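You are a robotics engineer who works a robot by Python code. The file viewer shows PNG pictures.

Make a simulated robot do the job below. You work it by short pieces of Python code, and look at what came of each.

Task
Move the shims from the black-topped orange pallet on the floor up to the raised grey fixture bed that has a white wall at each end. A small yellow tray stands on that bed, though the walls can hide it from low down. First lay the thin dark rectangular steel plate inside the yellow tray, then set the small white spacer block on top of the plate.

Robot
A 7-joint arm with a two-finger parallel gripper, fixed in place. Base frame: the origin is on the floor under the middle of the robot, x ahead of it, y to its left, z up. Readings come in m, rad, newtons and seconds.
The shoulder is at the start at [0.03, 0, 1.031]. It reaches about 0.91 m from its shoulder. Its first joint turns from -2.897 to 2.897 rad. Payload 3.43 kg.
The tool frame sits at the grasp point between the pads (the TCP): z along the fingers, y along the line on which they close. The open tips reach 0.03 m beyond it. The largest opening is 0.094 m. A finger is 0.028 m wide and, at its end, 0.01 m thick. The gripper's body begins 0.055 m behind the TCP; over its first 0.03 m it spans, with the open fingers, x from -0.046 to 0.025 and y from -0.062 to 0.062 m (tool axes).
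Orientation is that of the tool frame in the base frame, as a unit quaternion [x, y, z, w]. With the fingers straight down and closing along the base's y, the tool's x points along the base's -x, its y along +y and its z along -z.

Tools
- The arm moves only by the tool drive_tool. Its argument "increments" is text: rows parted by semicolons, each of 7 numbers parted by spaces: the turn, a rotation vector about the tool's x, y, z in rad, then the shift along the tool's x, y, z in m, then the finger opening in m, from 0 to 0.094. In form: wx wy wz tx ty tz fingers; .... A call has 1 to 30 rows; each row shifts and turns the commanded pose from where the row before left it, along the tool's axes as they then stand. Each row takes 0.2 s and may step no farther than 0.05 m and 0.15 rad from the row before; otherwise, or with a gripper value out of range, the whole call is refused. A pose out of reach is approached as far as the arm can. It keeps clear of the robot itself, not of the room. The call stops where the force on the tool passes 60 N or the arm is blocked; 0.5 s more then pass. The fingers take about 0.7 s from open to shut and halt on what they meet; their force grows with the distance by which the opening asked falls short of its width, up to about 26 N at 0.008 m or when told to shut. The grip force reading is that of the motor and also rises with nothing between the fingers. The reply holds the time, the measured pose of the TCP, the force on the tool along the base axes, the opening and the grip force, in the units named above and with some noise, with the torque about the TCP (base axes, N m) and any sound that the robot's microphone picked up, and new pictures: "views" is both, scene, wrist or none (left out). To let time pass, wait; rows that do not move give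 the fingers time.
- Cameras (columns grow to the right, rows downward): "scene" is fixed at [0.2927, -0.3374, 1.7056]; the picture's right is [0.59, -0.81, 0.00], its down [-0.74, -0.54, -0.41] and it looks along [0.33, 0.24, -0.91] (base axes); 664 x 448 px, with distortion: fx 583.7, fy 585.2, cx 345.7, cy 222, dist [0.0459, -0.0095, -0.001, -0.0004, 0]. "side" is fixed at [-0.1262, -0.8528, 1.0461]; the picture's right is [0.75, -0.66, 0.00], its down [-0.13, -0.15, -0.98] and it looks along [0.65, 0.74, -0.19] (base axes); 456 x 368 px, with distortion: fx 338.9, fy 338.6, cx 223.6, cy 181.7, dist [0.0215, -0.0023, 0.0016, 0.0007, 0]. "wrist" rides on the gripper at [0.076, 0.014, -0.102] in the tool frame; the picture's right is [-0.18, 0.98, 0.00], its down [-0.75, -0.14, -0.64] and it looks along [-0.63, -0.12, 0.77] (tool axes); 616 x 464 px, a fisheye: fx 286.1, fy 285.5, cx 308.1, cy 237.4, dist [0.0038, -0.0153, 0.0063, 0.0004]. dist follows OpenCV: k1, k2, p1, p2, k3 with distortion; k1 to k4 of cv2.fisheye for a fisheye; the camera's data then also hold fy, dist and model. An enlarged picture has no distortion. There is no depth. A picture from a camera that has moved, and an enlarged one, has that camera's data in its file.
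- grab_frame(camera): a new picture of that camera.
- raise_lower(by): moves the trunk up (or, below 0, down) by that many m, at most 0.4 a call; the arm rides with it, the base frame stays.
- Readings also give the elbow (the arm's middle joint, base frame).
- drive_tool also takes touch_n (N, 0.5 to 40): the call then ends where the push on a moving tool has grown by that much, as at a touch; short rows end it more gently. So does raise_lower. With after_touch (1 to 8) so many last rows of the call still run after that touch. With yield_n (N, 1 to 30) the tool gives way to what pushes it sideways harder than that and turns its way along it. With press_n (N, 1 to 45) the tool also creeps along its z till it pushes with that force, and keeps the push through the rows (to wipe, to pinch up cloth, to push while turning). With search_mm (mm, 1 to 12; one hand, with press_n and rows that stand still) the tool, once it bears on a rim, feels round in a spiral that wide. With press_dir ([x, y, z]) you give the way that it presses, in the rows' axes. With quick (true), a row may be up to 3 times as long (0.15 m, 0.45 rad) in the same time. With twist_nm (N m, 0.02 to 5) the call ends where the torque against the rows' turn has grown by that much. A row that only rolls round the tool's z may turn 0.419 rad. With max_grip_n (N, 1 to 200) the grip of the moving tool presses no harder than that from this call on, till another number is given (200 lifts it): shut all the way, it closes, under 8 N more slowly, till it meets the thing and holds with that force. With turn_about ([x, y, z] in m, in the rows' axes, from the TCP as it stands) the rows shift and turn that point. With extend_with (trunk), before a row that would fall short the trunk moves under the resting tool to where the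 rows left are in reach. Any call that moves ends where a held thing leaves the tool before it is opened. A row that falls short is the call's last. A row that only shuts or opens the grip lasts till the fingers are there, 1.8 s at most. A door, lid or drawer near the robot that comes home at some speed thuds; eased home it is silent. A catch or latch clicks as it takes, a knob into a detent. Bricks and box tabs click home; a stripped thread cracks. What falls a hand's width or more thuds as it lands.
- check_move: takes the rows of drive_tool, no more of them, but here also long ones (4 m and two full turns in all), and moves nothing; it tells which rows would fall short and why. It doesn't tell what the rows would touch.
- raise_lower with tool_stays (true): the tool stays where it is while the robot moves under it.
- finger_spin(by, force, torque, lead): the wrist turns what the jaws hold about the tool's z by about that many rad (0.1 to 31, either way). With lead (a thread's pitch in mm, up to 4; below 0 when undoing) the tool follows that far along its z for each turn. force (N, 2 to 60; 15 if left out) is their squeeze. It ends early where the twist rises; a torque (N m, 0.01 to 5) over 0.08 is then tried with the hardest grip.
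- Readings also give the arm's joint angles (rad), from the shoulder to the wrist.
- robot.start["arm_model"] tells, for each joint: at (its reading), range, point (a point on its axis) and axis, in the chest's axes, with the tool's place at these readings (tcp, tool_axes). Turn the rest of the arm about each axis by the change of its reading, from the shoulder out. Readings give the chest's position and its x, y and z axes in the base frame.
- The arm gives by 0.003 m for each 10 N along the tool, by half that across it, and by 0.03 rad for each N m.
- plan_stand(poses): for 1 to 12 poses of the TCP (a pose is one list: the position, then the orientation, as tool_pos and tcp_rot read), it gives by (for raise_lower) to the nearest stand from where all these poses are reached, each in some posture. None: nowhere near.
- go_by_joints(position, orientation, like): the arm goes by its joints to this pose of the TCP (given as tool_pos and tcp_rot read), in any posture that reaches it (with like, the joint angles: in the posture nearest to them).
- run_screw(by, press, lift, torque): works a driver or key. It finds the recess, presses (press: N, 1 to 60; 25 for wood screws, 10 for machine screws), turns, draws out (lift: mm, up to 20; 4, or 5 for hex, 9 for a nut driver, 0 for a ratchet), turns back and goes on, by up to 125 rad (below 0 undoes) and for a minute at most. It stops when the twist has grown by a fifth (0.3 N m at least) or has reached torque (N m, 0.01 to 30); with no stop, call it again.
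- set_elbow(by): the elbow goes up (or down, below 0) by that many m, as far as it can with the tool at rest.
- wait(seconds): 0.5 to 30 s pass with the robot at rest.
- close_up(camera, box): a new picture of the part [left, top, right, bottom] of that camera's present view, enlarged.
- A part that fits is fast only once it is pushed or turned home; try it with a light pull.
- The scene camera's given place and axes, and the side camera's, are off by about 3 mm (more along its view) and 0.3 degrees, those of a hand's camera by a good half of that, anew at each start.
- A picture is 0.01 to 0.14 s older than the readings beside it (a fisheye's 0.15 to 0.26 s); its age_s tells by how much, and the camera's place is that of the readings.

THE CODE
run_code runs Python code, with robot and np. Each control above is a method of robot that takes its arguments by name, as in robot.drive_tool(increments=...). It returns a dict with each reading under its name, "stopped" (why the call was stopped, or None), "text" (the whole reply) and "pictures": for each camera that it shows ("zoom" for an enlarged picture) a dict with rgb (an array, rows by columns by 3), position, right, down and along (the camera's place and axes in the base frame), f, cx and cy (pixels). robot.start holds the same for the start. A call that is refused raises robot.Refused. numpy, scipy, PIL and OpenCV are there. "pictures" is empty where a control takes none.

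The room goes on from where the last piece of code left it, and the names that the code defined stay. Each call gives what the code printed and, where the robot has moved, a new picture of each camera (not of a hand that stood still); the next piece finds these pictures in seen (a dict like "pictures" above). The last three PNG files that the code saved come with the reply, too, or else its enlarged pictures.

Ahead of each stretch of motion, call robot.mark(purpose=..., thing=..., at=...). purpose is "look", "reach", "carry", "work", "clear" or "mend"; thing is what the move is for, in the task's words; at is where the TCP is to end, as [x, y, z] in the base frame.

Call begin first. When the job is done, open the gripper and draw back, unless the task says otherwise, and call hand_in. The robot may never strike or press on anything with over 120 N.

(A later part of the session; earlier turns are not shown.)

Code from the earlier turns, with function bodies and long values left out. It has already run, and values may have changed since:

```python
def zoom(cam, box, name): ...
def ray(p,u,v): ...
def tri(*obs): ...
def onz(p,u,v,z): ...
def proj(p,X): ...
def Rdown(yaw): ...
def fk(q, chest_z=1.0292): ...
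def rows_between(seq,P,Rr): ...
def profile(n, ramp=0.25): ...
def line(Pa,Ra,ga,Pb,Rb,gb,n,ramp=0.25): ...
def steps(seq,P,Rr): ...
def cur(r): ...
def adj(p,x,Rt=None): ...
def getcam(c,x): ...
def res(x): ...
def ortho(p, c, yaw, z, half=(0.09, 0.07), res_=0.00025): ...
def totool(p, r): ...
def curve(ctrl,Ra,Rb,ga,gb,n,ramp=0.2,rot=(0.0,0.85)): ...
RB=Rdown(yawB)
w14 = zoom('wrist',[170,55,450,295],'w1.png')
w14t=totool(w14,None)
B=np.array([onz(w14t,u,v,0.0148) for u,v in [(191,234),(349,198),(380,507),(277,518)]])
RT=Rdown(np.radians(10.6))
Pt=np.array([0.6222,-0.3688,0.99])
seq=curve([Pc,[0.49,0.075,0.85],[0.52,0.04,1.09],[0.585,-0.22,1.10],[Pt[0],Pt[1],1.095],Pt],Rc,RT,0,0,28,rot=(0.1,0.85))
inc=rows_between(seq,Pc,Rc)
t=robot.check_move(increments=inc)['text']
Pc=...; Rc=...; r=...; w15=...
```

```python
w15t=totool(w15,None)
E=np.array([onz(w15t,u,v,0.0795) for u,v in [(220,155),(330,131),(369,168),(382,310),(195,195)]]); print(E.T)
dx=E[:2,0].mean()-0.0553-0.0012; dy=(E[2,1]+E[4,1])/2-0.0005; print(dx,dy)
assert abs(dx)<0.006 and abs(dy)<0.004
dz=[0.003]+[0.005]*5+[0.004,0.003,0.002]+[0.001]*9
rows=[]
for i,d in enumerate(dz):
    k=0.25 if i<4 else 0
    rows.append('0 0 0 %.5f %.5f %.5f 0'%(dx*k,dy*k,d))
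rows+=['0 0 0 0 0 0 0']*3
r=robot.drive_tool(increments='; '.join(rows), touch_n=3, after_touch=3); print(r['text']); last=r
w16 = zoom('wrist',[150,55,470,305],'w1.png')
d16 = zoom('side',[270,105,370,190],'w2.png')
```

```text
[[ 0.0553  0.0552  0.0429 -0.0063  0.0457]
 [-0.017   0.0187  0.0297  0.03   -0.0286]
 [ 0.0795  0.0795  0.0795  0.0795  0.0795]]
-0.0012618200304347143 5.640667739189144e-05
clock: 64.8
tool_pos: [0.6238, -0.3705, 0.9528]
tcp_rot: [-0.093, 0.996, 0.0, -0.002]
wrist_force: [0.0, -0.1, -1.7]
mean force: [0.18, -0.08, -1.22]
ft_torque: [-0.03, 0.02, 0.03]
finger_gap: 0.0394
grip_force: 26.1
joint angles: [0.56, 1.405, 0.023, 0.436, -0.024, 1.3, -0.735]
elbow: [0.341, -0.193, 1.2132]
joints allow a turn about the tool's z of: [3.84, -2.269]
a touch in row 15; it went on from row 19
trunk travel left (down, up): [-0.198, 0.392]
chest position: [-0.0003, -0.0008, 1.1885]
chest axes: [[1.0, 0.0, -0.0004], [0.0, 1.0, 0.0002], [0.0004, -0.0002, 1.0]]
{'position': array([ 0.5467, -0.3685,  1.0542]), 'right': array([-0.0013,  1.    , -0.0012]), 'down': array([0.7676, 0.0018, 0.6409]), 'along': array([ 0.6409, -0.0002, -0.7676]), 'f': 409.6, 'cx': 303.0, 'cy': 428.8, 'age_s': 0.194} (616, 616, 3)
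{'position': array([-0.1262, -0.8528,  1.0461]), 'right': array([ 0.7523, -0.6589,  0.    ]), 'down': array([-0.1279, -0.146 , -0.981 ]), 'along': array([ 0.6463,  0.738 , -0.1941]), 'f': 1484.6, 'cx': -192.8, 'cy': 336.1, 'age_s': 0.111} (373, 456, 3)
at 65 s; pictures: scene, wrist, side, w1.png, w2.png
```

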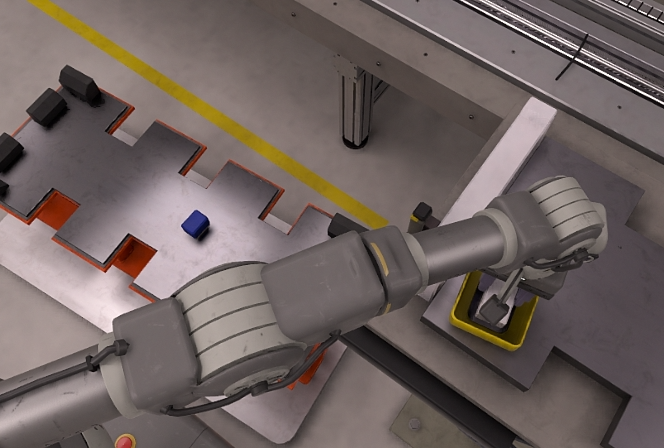

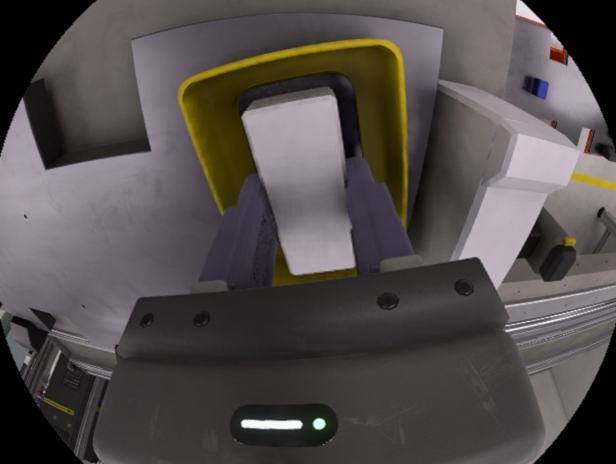

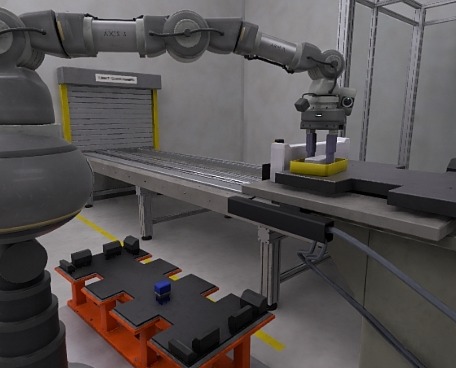

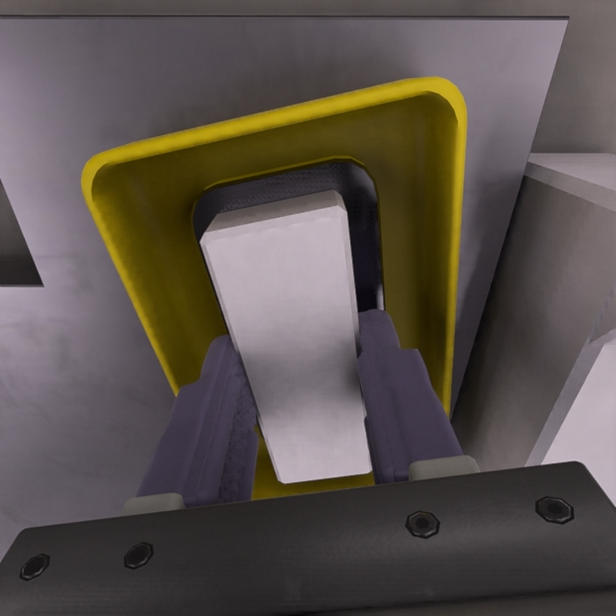

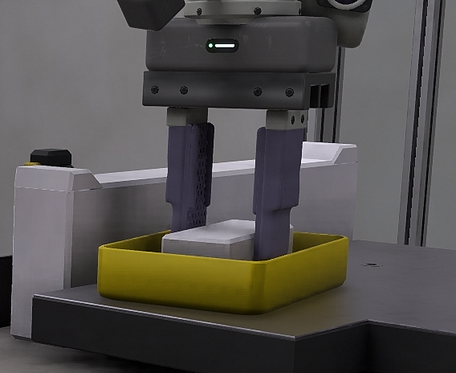

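```python
r=robot.drive_tool(increments='0 0 0 0 0 0.001 0; 0 0 0 0 0 0 0; 0 0 0 0 0 0 0'); print(r['text']); last=r
robot.mark(purpose='clear', thing='small white spacer block', at=[0.58,-0.345,1.10])
r=robot.drive_tool(increments='0 0 0 0 0 0 0.054; 0 0 0 0 0 0 0.054'); print(r['text']); last=r
if r['finger_gap']>0.05:
    Pc=np.array([0.6236,-0.3695,0.952])
    seq=curve([Pc,Pc+[0,0,0.07],Pc+[0,0,0.11],[0.58,-0.345,1.10]],Rc,Rc,0.054,0.054,10,ramp=0.4)
    r=robot.drive_tool(increments=rows_between(seq,Pc,Rc)); print(r['text']); last=r
w17 = zoom('wrist',[200,70,400,260],'w1.png')
d17 = zoom('side',[280,140,356,192],'w2.png')
s17 = zoom('scene',[435,225,565,360],'w3.png')
```

```text
clock: 65.6
tool_pos: [0.624, -0.3705, 0.9526]
tcp_rot: [-0.092, 0.996, -0.001, -0.001]
wrist_force: [0.2, -0.4, 0.1]
mean force: [-0.45, -0.06, 0.62]
ft_torque: [-0.02, -0.06, -0.04]
finger_gap: 0.0394
grip_force: 26.1
joint angles: [0.56, 1.403, 0.023, 0.443, -0.024, 1.295, -0.735]
elbow: [0.3412, -0.1932, 1.2134]
joints allow a turn about the tool's z of: [3.84, -2.269]
trunk travel left (down, up): [-0.198, 0.392]
chest position: [-0.0005, -0.0008, 1.1885]
chest axes: [[1.0, -0.0001, -0.0003], [0.0001, 1.0, 0.0002], [0.0003, -0.0002, 1.0]]
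clock: 66.4
tool_pos: [0.6239, -0.368, 0.9515]
tcp_rot: [-0.092, 0.996, -0.001, -0.001]
wrist_force: [-0.5, -0.2, 0.1]
mean force: [0.25, -0.4, 0.61]
ft_torque: [-0.02, -0.03, 0.0]
finger_gap: 0.0542
grip_force: 0.1
joint angles: [0.56, 1.401, 0.023, 0.449, -0.024, 1.29, -0.735]
elbow: [0.3412, -0.1932, 1.2134]
joints allow a turn about the tool's z of: [3.84, -2.269]
trunk travel left (down, up): [-0.198, 0.392]
chest position: [-0.0004, -0.0007, 1.1885]
chest axes: [[1.0, 0.0, -0.0003], [0.0, 1.0, 0.0002], [0.0003, -0.0002, 1.0]]
clock: 68.8
tool_pos: [0.5811, -0.3443, 1.0983]
tcp_rot: [-0.092, 0.996, -0.001, 0.001]
wrist_force: [0.1, -0.3, 0.6]
ft_torque: [0.03, 0.02, -0.04]
finger_gap: 0.0542
grip_force: 0.1
joint angles: [0.569, 0.946, 0.026, 0.934, -0.023, 1.26, -0.733]
elbow: [0.3, -0.1667, 1.3709]
joints allow a turn about the tool's z of: [4.014, -2.443]
trunk travel left (down, up): [-0.198, 0.392]
chest position: [-0.0004, -0.0007, 1.1885]
chest axes: [[1.0, 0.0, -0.0003], [0.0, 1.0, 0.0002], [0.0003, -0.0002, 1.0]]
{'position': array([ 0.504 , -0.3433,  1.2005]), 'right': array([ 0.0002,  1.    , -0.0016]), 'down': array([0.7651, 0.0009, 0.6439]), 'along': array([ 0.6439, -0.0014, -0.7651]), 'f': 738.2, 'cx': 335.4, 'cy': 537.4, 'age_s': 0.197} (616, 616, 3)
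{'position': array([-0.1262, -0.8528,  1.0461]), 'right': array([ 0.7523, -0.6589,  0.    ]), 'down': array([-0.1279, -0.146 , -0.981 ]), 'along': array([ 0.6463,  0.738 , -0.1941]), 'f': 2046.0, 'cx': -340.4, 'cy': 281.0, 'age_s': 0.113} (373, 456, 3)
{'position': array([ 0.2927, -0.3374,  1.7056]), 'right': array([ 0.5859, -0.8104,  0.    ]), 'down': array([-0.7402, -0.5352, -0.4071]), 'along': array([ 0.3299,  0.2386, -0.9134]), 'f': 1942.2, 'cx': -179.0, 'cy': -10.0, 'age_s': 0.072} (447, 664, 3)
at 69 s; pictures: scene, wrist, side, w1.png, w2.png, w3.png
```

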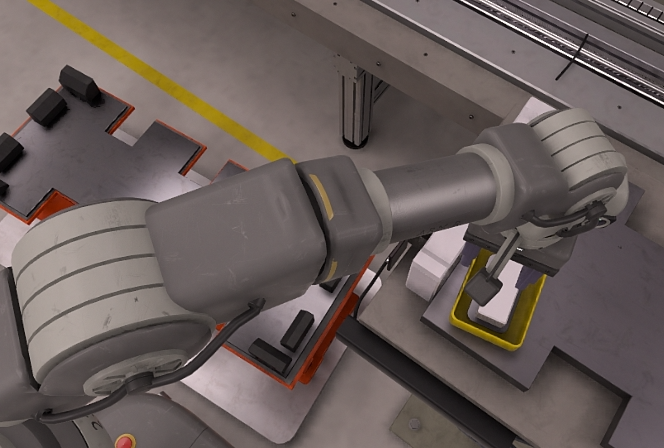

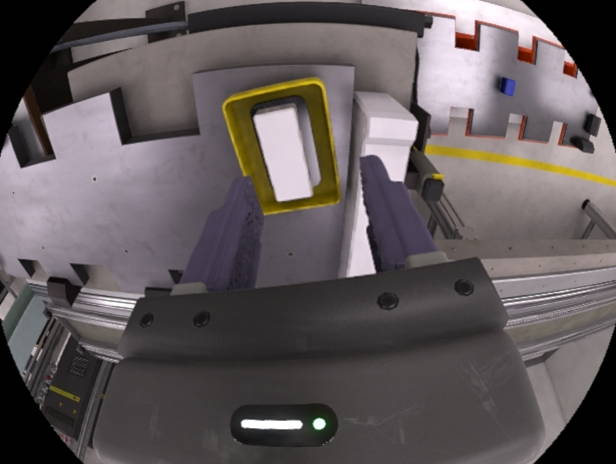

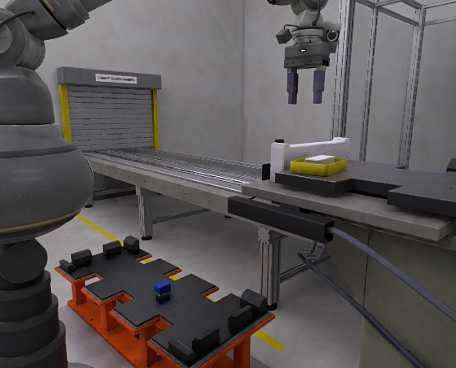

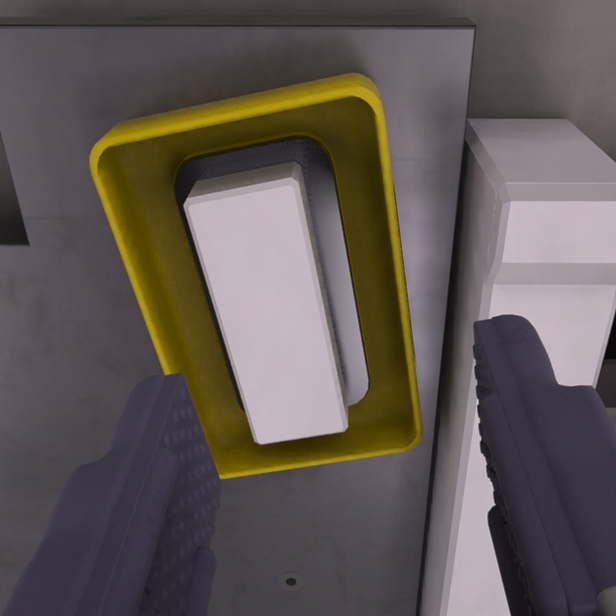

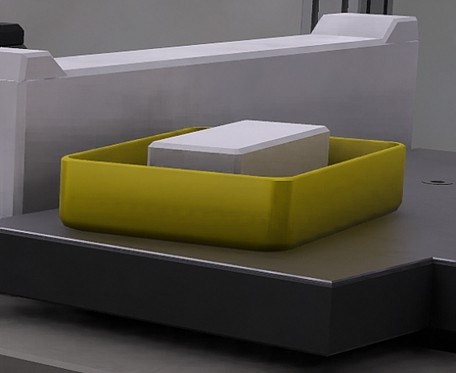

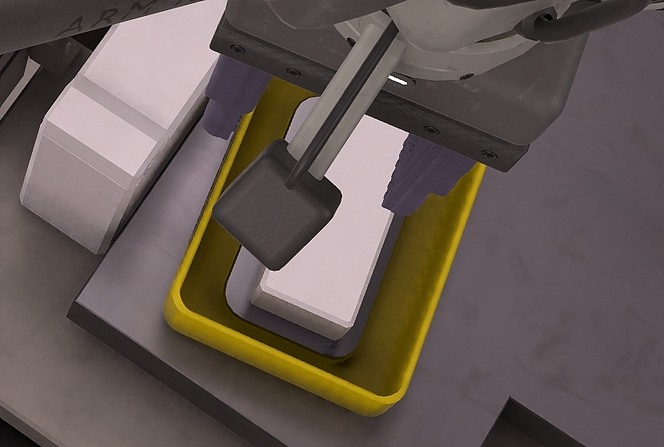

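Request:
hand_in()

```text
Handed in.
```

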